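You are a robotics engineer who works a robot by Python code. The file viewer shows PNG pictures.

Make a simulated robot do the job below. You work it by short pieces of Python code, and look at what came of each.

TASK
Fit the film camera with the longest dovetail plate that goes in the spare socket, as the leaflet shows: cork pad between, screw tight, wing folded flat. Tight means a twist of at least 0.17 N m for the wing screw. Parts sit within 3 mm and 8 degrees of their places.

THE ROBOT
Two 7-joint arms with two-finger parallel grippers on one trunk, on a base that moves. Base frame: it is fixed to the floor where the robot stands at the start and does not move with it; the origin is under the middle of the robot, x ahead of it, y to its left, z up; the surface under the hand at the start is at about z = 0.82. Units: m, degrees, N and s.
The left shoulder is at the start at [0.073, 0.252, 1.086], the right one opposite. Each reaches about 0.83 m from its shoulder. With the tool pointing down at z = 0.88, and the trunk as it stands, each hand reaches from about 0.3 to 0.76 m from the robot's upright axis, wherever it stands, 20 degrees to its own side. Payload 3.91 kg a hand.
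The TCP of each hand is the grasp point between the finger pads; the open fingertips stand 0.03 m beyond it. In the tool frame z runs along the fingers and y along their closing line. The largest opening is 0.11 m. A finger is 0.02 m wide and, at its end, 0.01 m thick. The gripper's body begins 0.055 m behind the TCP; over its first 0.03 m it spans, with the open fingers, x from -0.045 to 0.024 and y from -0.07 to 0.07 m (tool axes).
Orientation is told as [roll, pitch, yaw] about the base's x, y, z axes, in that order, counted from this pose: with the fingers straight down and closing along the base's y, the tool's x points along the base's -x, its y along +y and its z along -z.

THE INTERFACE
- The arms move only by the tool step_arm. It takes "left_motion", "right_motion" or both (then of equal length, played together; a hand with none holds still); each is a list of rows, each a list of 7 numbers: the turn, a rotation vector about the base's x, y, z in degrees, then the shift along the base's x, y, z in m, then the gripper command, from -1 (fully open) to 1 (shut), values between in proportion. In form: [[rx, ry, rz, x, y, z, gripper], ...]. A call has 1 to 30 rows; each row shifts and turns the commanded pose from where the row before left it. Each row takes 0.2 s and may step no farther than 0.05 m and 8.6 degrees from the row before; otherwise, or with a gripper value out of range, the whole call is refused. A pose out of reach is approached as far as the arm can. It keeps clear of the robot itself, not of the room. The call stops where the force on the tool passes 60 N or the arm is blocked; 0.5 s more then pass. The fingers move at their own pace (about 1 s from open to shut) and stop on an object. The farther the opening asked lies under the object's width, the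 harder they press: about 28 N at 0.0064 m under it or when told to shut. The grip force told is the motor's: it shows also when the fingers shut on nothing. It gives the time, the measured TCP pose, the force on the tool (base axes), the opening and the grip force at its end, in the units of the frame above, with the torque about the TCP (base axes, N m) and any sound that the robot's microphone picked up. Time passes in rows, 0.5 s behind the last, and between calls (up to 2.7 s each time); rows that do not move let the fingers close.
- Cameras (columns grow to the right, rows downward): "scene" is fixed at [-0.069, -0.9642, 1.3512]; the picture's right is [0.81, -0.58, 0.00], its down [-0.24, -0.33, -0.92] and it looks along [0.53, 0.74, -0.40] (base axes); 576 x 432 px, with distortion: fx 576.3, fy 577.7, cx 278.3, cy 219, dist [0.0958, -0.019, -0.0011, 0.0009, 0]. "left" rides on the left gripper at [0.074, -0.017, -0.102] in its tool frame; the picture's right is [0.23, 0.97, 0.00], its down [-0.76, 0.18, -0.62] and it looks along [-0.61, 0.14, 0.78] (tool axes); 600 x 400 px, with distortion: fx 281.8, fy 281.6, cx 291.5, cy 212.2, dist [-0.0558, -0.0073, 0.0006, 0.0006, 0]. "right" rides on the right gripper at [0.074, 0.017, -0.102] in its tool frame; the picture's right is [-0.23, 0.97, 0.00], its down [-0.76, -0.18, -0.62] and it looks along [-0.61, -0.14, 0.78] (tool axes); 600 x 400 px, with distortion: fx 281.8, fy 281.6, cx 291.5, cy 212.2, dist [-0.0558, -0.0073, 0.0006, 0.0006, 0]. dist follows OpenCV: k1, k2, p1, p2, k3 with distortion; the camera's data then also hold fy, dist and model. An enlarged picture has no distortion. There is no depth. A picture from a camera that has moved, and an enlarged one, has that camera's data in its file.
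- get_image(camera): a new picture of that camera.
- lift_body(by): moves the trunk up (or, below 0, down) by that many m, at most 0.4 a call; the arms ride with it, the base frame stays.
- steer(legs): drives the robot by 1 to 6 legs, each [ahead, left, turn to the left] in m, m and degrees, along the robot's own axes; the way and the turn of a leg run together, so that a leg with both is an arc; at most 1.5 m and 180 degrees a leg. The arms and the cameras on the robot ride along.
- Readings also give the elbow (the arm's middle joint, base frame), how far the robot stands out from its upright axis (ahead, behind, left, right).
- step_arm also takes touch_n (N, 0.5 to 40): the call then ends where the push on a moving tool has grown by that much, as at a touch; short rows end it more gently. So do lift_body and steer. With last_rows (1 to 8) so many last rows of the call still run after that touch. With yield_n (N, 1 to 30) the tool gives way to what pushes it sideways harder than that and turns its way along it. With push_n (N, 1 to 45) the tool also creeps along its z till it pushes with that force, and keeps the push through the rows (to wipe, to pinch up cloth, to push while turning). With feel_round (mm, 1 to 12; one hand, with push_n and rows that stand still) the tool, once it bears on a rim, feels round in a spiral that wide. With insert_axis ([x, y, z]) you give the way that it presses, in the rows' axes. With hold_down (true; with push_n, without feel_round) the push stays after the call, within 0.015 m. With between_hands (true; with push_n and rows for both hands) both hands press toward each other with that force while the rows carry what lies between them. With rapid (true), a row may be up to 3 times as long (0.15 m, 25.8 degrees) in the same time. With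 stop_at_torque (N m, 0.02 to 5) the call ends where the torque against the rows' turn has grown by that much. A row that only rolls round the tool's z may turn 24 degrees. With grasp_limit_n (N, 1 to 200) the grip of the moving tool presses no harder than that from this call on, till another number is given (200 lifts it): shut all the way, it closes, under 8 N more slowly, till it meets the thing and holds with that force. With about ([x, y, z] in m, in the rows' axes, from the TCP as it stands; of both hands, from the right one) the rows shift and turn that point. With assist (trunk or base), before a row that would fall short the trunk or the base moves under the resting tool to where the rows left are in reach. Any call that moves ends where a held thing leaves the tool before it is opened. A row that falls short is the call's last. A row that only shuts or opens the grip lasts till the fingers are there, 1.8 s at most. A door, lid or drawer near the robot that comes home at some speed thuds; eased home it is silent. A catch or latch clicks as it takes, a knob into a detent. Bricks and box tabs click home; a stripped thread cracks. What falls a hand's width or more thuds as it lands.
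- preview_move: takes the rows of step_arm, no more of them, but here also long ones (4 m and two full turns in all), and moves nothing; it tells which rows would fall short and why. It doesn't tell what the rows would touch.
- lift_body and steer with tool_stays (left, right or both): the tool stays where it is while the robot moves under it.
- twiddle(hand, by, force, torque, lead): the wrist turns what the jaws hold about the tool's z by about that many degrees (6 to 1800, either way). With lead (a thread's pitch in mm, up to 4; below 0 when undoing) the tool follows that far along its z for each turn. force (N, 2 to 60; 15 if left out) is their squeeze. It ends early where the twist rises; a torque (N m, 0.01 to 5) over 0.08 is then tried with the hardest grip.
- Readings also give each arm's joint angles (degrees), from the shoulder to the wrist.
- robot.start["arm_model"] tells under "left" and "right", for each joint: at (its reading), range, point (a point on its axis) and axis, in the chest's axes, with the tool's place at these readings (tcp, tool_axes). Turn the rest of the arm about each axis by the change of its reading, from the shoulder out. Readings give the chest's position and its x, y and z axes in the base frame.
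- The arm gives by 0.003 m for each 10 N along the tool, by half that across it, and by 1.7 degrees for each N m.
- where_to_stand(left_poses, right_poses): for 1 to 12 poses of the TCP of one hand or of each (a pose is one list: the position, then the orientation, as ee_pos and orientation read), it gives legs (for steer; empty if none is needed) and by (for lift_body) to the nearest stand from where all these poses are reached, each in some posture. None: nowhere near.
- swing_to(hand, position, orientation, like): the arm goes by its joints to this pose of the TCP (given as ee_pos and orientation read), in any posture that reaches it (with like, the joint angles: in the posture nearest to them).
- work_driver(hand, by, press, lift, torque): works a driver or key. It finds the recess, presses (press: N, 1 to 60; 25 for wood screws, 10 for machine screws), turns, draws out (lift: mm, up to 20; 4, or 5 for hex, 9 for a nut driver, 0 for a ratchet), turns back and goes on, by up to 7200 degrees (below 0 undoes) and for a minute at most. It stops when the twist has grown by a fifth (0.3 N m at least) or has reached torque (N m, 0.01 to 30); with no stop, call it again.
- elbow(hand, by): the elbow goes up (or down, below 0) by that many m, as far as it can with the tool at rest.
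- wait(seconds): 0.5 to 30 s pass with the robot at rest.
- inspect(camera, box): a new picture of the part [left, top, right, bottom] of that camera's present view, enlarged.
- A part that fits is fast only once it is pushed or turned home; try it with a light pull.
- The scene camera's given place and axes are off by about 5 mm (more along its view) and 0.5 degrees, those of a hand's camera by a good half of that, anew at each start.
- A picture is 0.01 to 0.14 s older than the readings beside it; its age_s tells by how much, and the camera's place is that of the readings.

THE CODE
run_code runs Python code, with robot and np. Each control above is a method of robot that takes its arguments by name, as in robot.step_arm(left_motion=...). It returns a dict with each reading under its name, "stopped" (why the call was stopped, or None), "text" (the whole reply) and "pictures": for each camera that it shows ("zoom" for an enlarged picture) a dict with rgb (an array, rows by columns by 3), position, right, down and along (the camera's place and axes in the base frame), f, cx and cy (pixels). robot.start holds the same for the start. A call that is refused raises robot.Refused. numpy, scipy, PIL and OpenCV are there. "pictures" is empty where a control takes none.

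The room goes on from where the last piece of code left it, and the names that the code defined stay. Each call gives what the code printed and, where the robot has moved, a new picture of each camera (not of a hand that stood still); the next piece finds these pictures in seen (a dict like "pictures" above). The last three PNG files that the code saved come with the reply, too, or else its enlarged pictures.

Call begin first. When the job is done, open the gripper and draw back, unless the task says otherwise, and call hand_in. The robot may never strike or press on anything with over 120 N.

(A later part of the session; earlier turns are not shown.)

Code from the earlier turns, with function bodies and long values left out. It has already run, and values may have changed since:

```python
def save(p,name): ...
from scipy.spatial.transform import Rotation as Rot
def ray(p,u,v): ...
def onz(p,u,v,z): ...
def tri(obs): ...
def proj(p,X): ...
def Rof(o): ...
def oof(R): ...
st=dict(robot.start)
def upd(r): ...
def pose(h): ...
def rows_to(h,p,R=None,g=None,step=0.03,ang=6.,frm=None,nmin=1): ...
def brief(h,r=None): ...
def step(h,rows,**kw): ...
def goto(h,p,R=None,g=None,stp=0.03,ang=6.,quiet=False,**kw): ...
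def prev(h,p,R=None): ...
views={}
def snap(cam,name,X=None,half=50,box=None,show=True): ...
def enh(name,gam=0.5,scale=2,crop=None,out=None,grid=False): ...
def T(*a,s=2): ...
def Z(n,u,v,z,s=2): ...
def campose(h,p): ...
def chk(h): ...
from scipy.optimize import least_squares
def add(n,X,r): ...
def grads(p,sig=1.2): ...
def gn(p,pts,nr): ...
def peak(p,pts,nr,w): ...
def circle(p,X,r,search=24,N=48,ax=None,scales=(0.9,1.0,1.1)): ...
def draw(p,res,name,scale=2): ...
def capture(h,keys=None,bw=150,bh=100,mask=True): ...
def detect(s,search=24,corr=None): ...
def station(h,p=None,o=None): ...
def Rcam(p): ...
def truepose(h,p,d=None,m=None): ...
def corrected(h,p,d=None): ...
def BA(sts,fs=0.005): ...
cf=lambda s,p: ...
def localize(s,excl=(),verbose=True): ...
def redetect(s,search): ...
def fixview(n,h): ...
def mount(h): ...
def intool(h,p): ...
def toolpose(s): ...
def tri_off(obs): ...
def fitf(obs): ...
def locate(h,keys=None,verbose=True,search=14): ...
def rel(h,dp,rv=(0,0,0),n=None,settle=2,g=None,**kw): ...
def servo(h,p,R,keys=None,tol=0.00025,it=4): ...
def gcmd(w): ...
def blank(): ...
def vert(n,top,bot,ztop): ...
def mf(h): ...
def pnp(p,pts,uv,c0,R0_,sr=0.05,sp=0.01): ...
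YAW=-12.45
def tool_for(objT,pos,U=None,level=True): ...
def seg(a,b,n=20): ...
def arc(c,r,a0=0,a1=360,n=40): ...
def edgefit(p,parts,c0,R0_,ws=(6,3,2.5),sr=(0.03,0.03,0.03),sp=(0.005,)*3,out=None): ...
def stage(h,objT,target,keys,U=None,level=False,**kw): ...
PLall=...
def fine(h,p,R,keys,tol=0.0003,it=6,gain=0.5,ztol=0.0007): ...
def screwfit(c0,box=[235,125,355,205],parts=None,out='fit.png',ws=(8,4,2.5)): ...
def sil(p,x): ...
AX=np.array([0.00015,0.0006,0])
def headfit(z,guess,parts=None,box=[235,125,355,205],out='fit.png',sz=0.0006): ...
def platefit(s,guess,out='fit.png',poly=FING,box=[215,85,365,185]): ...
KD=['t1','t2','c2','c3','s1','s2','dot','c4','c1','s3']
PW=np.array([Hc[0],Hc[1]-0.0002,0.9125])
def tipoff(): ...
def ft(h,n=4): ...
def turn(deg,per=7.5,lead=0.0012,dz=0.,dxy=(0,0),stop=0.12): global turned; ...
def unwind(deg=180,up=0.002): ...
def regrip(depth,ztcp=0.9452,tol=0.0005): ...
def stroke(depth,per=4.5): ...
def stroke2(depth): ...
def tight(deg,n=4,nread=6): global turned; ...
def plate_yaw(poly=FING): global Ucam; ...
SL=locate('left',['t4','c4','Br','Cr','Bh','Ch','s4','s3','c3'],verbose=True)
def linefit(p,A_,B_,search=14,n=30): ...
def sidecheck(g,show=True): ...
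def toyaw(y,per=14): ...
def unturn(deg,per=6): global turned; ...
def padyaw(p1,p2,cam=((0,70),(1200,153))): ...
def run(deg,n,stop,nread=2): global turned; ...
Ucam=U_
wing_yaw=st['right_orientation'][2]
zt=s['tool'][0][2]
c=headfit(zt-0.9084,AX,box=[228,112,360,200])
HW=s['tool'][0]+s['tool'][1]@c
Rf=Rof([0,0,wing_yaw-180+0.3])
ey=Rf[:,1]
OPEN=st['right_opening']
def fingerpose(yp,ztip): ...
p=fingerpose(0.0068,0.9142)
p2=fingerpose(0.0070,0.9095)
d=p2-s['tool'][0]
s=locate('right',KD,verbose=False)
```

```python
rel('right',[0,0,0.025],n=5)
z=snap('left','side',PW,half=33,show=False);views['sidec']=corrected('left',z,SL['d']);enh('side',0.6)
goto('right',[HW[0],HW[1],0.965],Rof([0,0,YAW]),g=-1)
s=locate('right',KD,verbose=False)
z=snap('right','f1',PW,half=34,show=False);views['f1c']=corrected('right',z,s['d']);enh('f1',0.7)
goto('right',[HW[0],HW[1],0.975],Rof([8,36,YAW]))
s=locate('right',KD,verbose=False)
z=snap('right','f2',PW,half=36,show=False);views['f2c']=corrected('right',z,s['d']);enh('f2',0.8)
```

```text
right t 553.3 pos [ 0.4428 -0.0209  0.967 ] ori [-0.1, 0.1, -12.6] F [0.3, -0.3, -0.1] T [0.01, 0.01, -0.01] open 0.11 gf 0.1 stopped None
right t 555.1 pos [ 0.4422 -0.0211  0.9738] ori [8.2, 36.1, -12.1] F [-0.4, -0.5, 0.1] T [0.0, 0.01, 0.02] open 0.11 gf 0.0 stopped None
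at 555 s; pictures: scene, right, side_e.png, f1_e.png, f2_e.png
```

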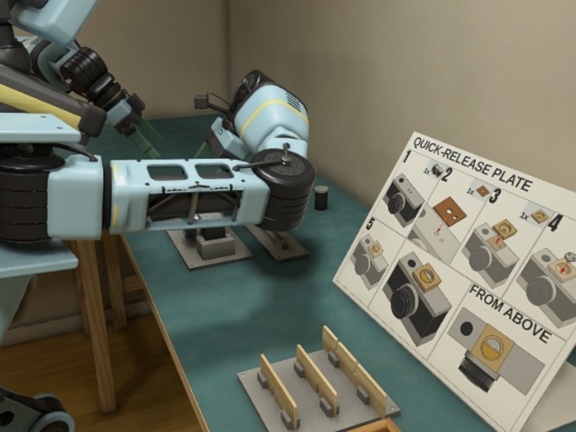

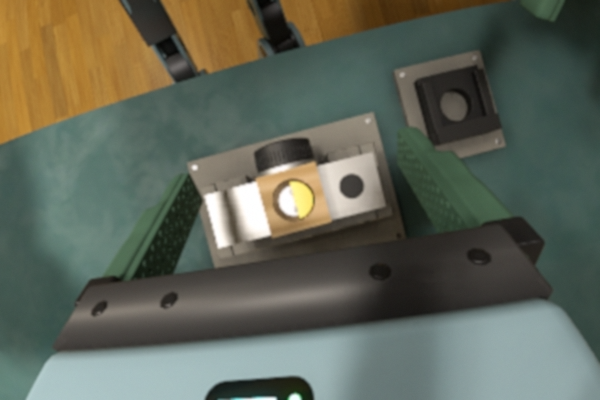

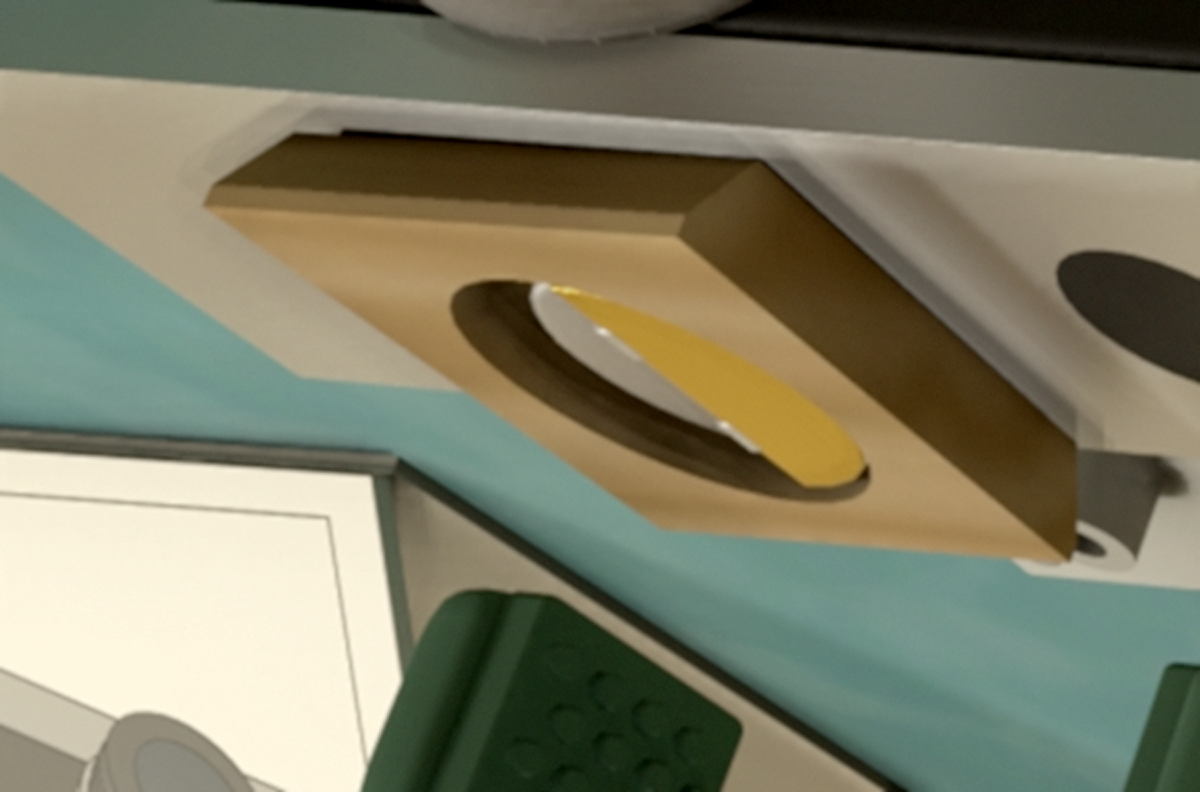

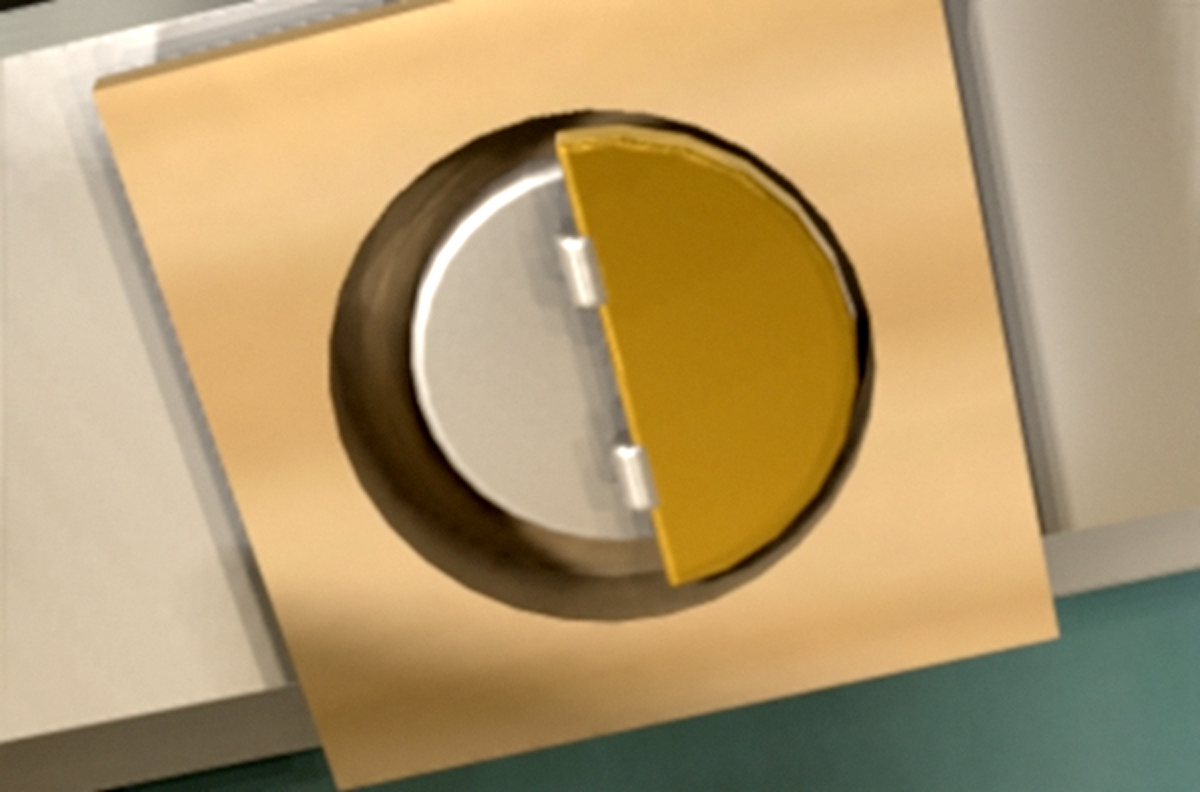

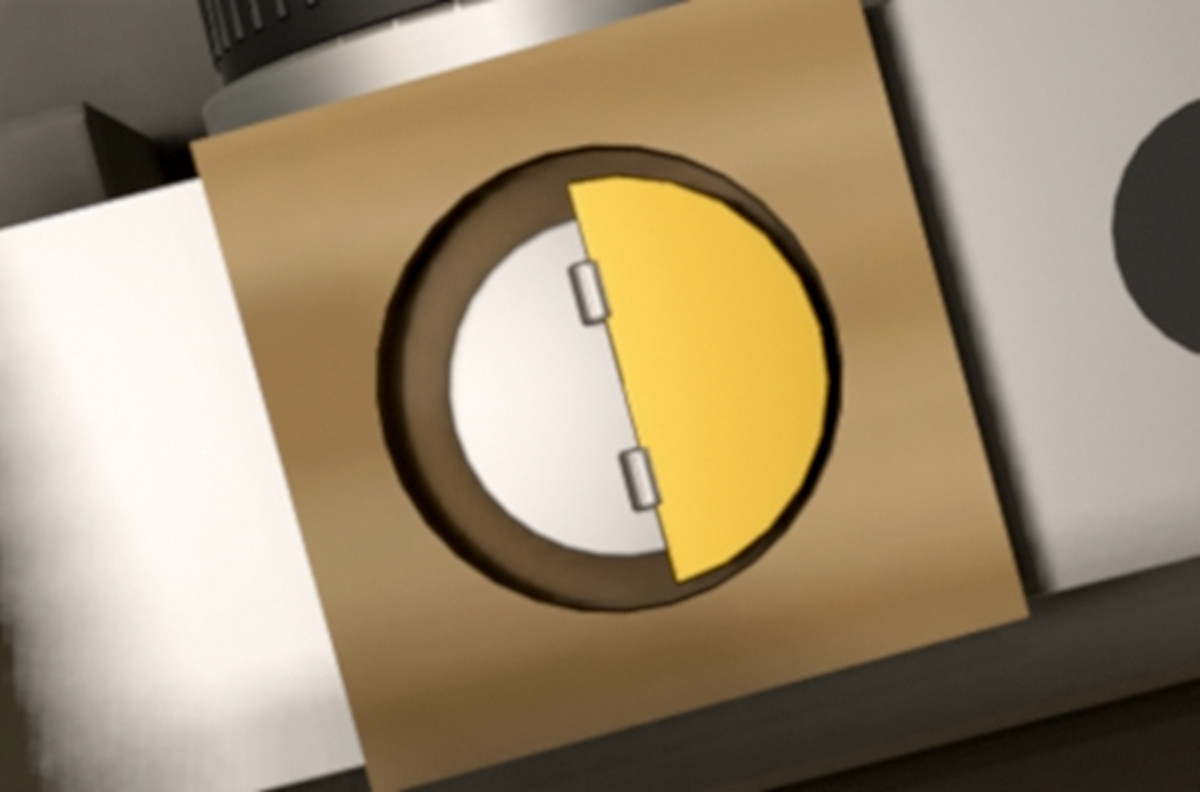

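```python
k1=T(('f2c',568,184),('f1c',558,147));k2=T(('f2c',677,583),('f1c',672,586));print(k1,k2)
k1,k2=k1[0],k2[0];mid=(k1+k2)/2;hx=(k2-k1)/np.linalg.norm(k2-k1);hy=np.cross([0,0,1.],hx);hz=np.cross(hx,hy);print(np.linalg.norm(k2-k1),hy)
def wingpts(x,a0,a1,n=24):
    th=np.radians(np.linspace(a0,a1,n));uy=hy*np.cos(x[4])+hz*np.sin(x[4])
    return mid+x[:3]+x[3]*(np.outer(np.cos(th),hx)+np.outer(np.sin(th),uy)),-np.outer(np.sin(th),hx)+np.outer(np.cos(th),uy)
def model(x,vn):
    A_,TA=wingpts(x,4,176) if vn=='f2c' else wingpts(x,4,80)
    if vn=='f1c':
        B_,TB=wingpts(x,105,176);uy=hy*np.cos(x[4])+hz*np.sin(x[4]);B_=B_-0.002*np.cross(hx,uy);A_=np.r_[A_,B_];TA=np.r_[TA,TB]
    C_,TC=seg(mid+x[:3]-0.003*hx,mid+x[:3]+0.003*hx,6)
    return np.r_[A_,C_],np.r_[TA,TC]
x=np.array([0,0,0,0.013,0.])
for w in (6,4,2.5,2):
    D=[]
    for vn in ('f1c','f2c'):
        p=views[vn];Pm,Tm=model(x,vn);uv=proj(p,Pm);tg=proj(p,Pm+1e-4*Tm)-uv;nr=np.c_[tg[:,1],-tg[:,0]];nr/=np.linalg.norm(nr,axis=1)[:,None]
        t,m,ok=peak(p,uv,nr,w);D.append((vn,uv+t[:,None]*nr,nr,ok))
    f=lambda x:np.concatenate([((proj(views[vn],model(x,vn)[0])-e)*nr).sum(1)[ok] for vn,e,nr,ok in D])
    sol=least_squares(f,x,x_scale=[1e-3]*4+[0.05],loss='cauchy',f_scale=0.6);x=sol.x
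print('wing top z at hinge',mid[2]+x[2],'r',x[3],'tilt deg',np.degrees(x[4]),np.median(np.abs(sol.fun)))
draw(views['f1c'],[proj(views['f1c'],model(x,'f1c')[0])],'wingfit.png')
plW=edgefit(views['f2c'],PLall[:5],PW,Rot.from_euler('z',1,degrees=True).as_matrix()@Ucam,sr=(0.005,0.005,0.05),sp=(0.005,0.005,0.0005))
print('plate centre - screw (mm)',(plW[0]-mid)*1000)
g=sidecheck(1,show=False)
```

```text
(array([ 0.4294, -0.0169,  0.9108]), [0.1, 0.1]) (array([ 0.4545, -0.0222,  0.9107]), [0.09, 0.09])
0.025670439358109098 [ 0.2064  0.9785 -0.    ]
wing top z at hinge 0.9103714370549905 r 0.012892889537682906 tilt deg -0.556342422073804 0.34492748545765994
edgefit [441.3043 -20.147  913.0528] rot [-0.0245  0.0107 -0.1707] ok 0.94 med 0.11
plate centre - screw (mm) [-0.6051 -0.6196  2.3093]
camera -0.45 plate vs camera: front 1.36 end 1.4
at 555 s; pictures: wingfit.png
```

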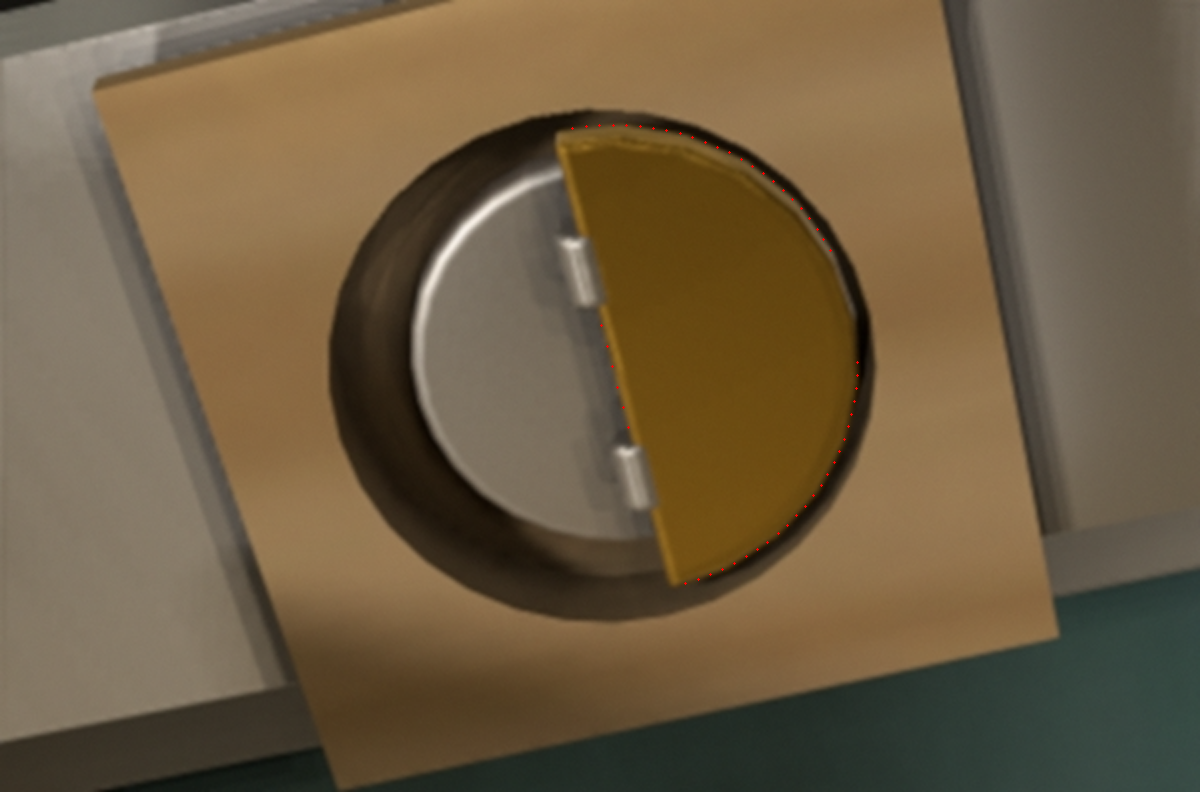

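```python
goto('right',[0.46,-0.06,1.03],Rof([0,10,YAW]))
s=locate('right',['Br','Cr','Bh','Ch','t1','t2','t3','t4','c1','c2','c3','c4','dot','s1','s2','s3'])
goto('right',[0.40,-0.22,1.10],Rof([0,0,0]))
z=snap('left','side',PW,half=40,show=False);enh('side',0.6)
goto('left',[0.42,0.20,1.12],Rof([0,0,0]))
upd(robot.wait(seconds=2));brief('left');brief('right')
r=robot.inspect(camera='scene',box=[125,170,335,290]);save(r['pictures']['zoom'],'final.png')
```

```text
right t 556.6 pos [ 0.4585 -0.0583  1.0314] ori [0.0, 9.8, -12.7] F [-0.3, 0.2, 0.0] T [0.0, -0.01, -0.03] open 0.11 gf 0.1 stopped None
loc d [-0.4997  0.355  -0.6355  0.3695 -0.4153 -0.2122] {'c1': 0.2, 't1': 0.2, 't2': 0.3, 'c2': 0.6, 'dot': 3.0, 't3': 0.1, 'Ch': 0.6, 's3': 0.3}
tool by landmarks [ 0.4603 -0.0583  1.0309] [ -0.1842   9.8403 -12.7363] reading [ 0.4585 -0.0583  1.0314] [0.0, 9.8, -12.7]
right t 558.4 pos [ 0.3991 -0.2209  1.1002] ori [0.0, 0.3, 0.1] F [-0.5, 0.2, 0.1] T [-0.04, 0.02, 0.03] open 0.11 gf 0.0 stopped None
left t 560.5 pos [0.4206 0.1994 1.1216] ori [0.1, -0.2, -0.2] F [0.6, 0.7, 0.2] T [0.01, -0.03, -0.01] open 0.11 gf 0.0 stopped None
left t 562.5 pos [0.4209 0.1998 1.1212] ori [0.1, -0.1, -0.2] F [-0.2, -0.5, 0.7] T [-0.02, 0.03, 0.03] open 0.11 gf 0.1 stopped None
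right t 562.5 pos [ 0.3994 -0.2205  1.0999] ori [-0.1, 0.4, 0.0] F [0.2, -0.2, 0.2] T [-0.01, 0.01, -0.01] open 0.11 gf 0.1 stopped None
at 562 s; pictures: scene, right, left, side_e.png, final.png
```

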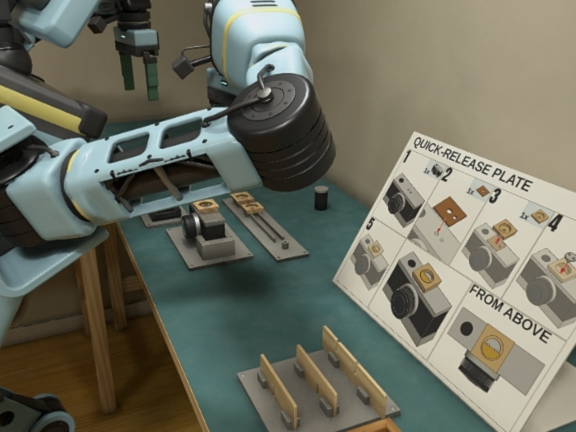

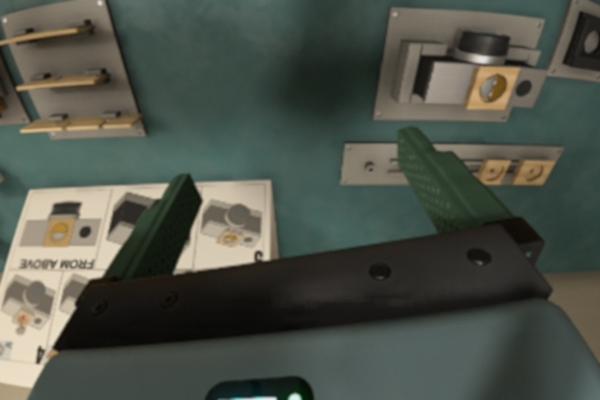

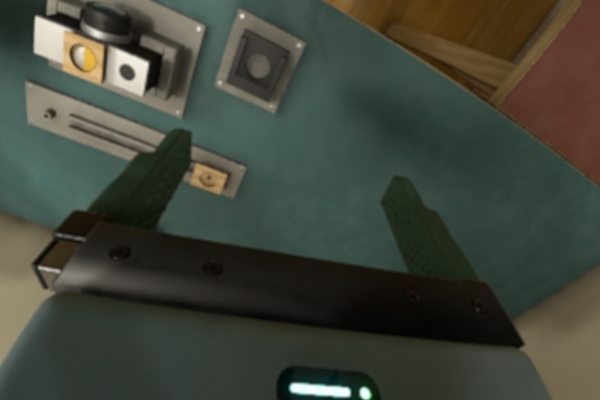

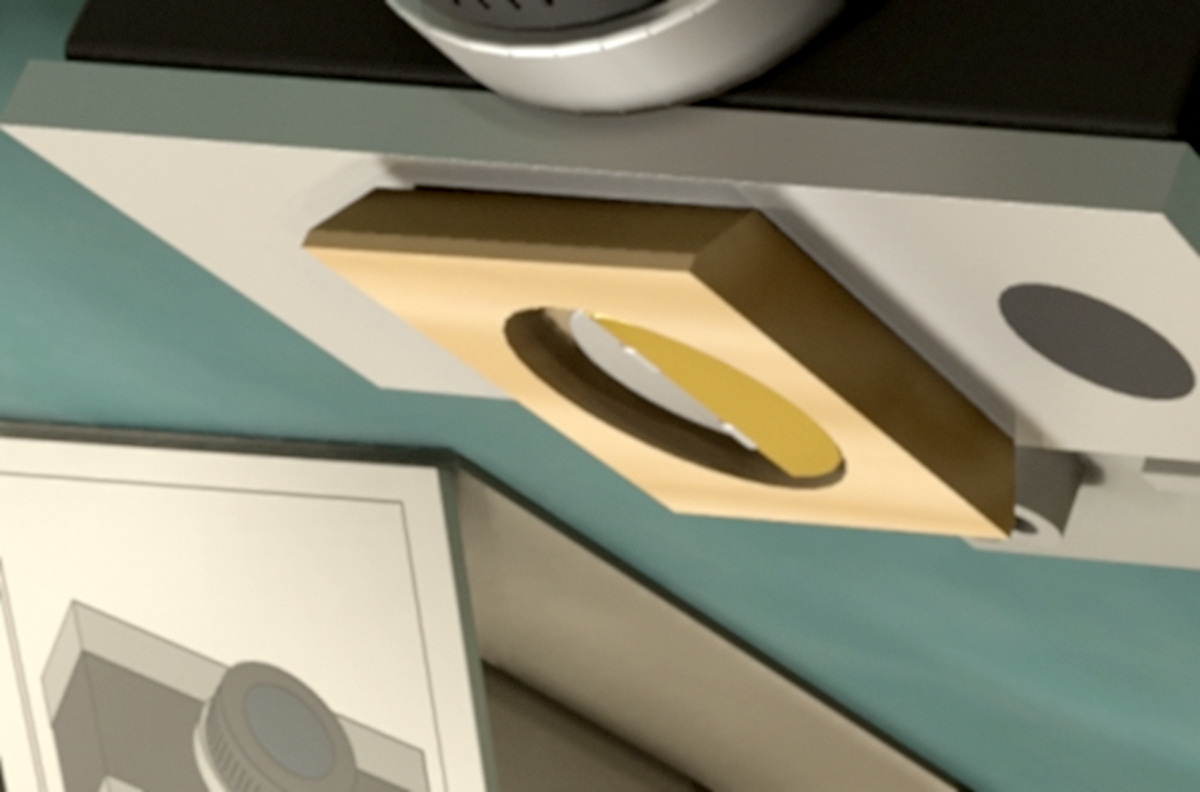

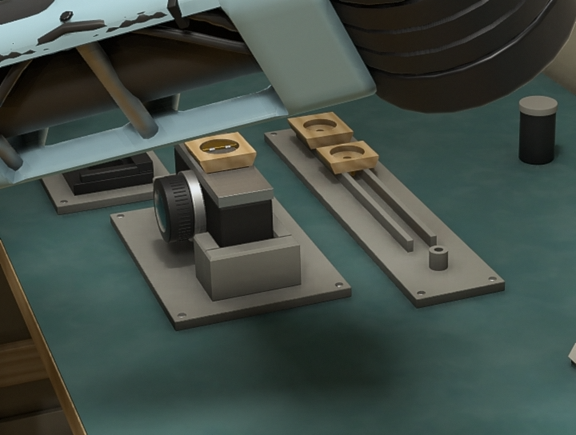

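Request:
hand_in()

```text
Handed in.
```

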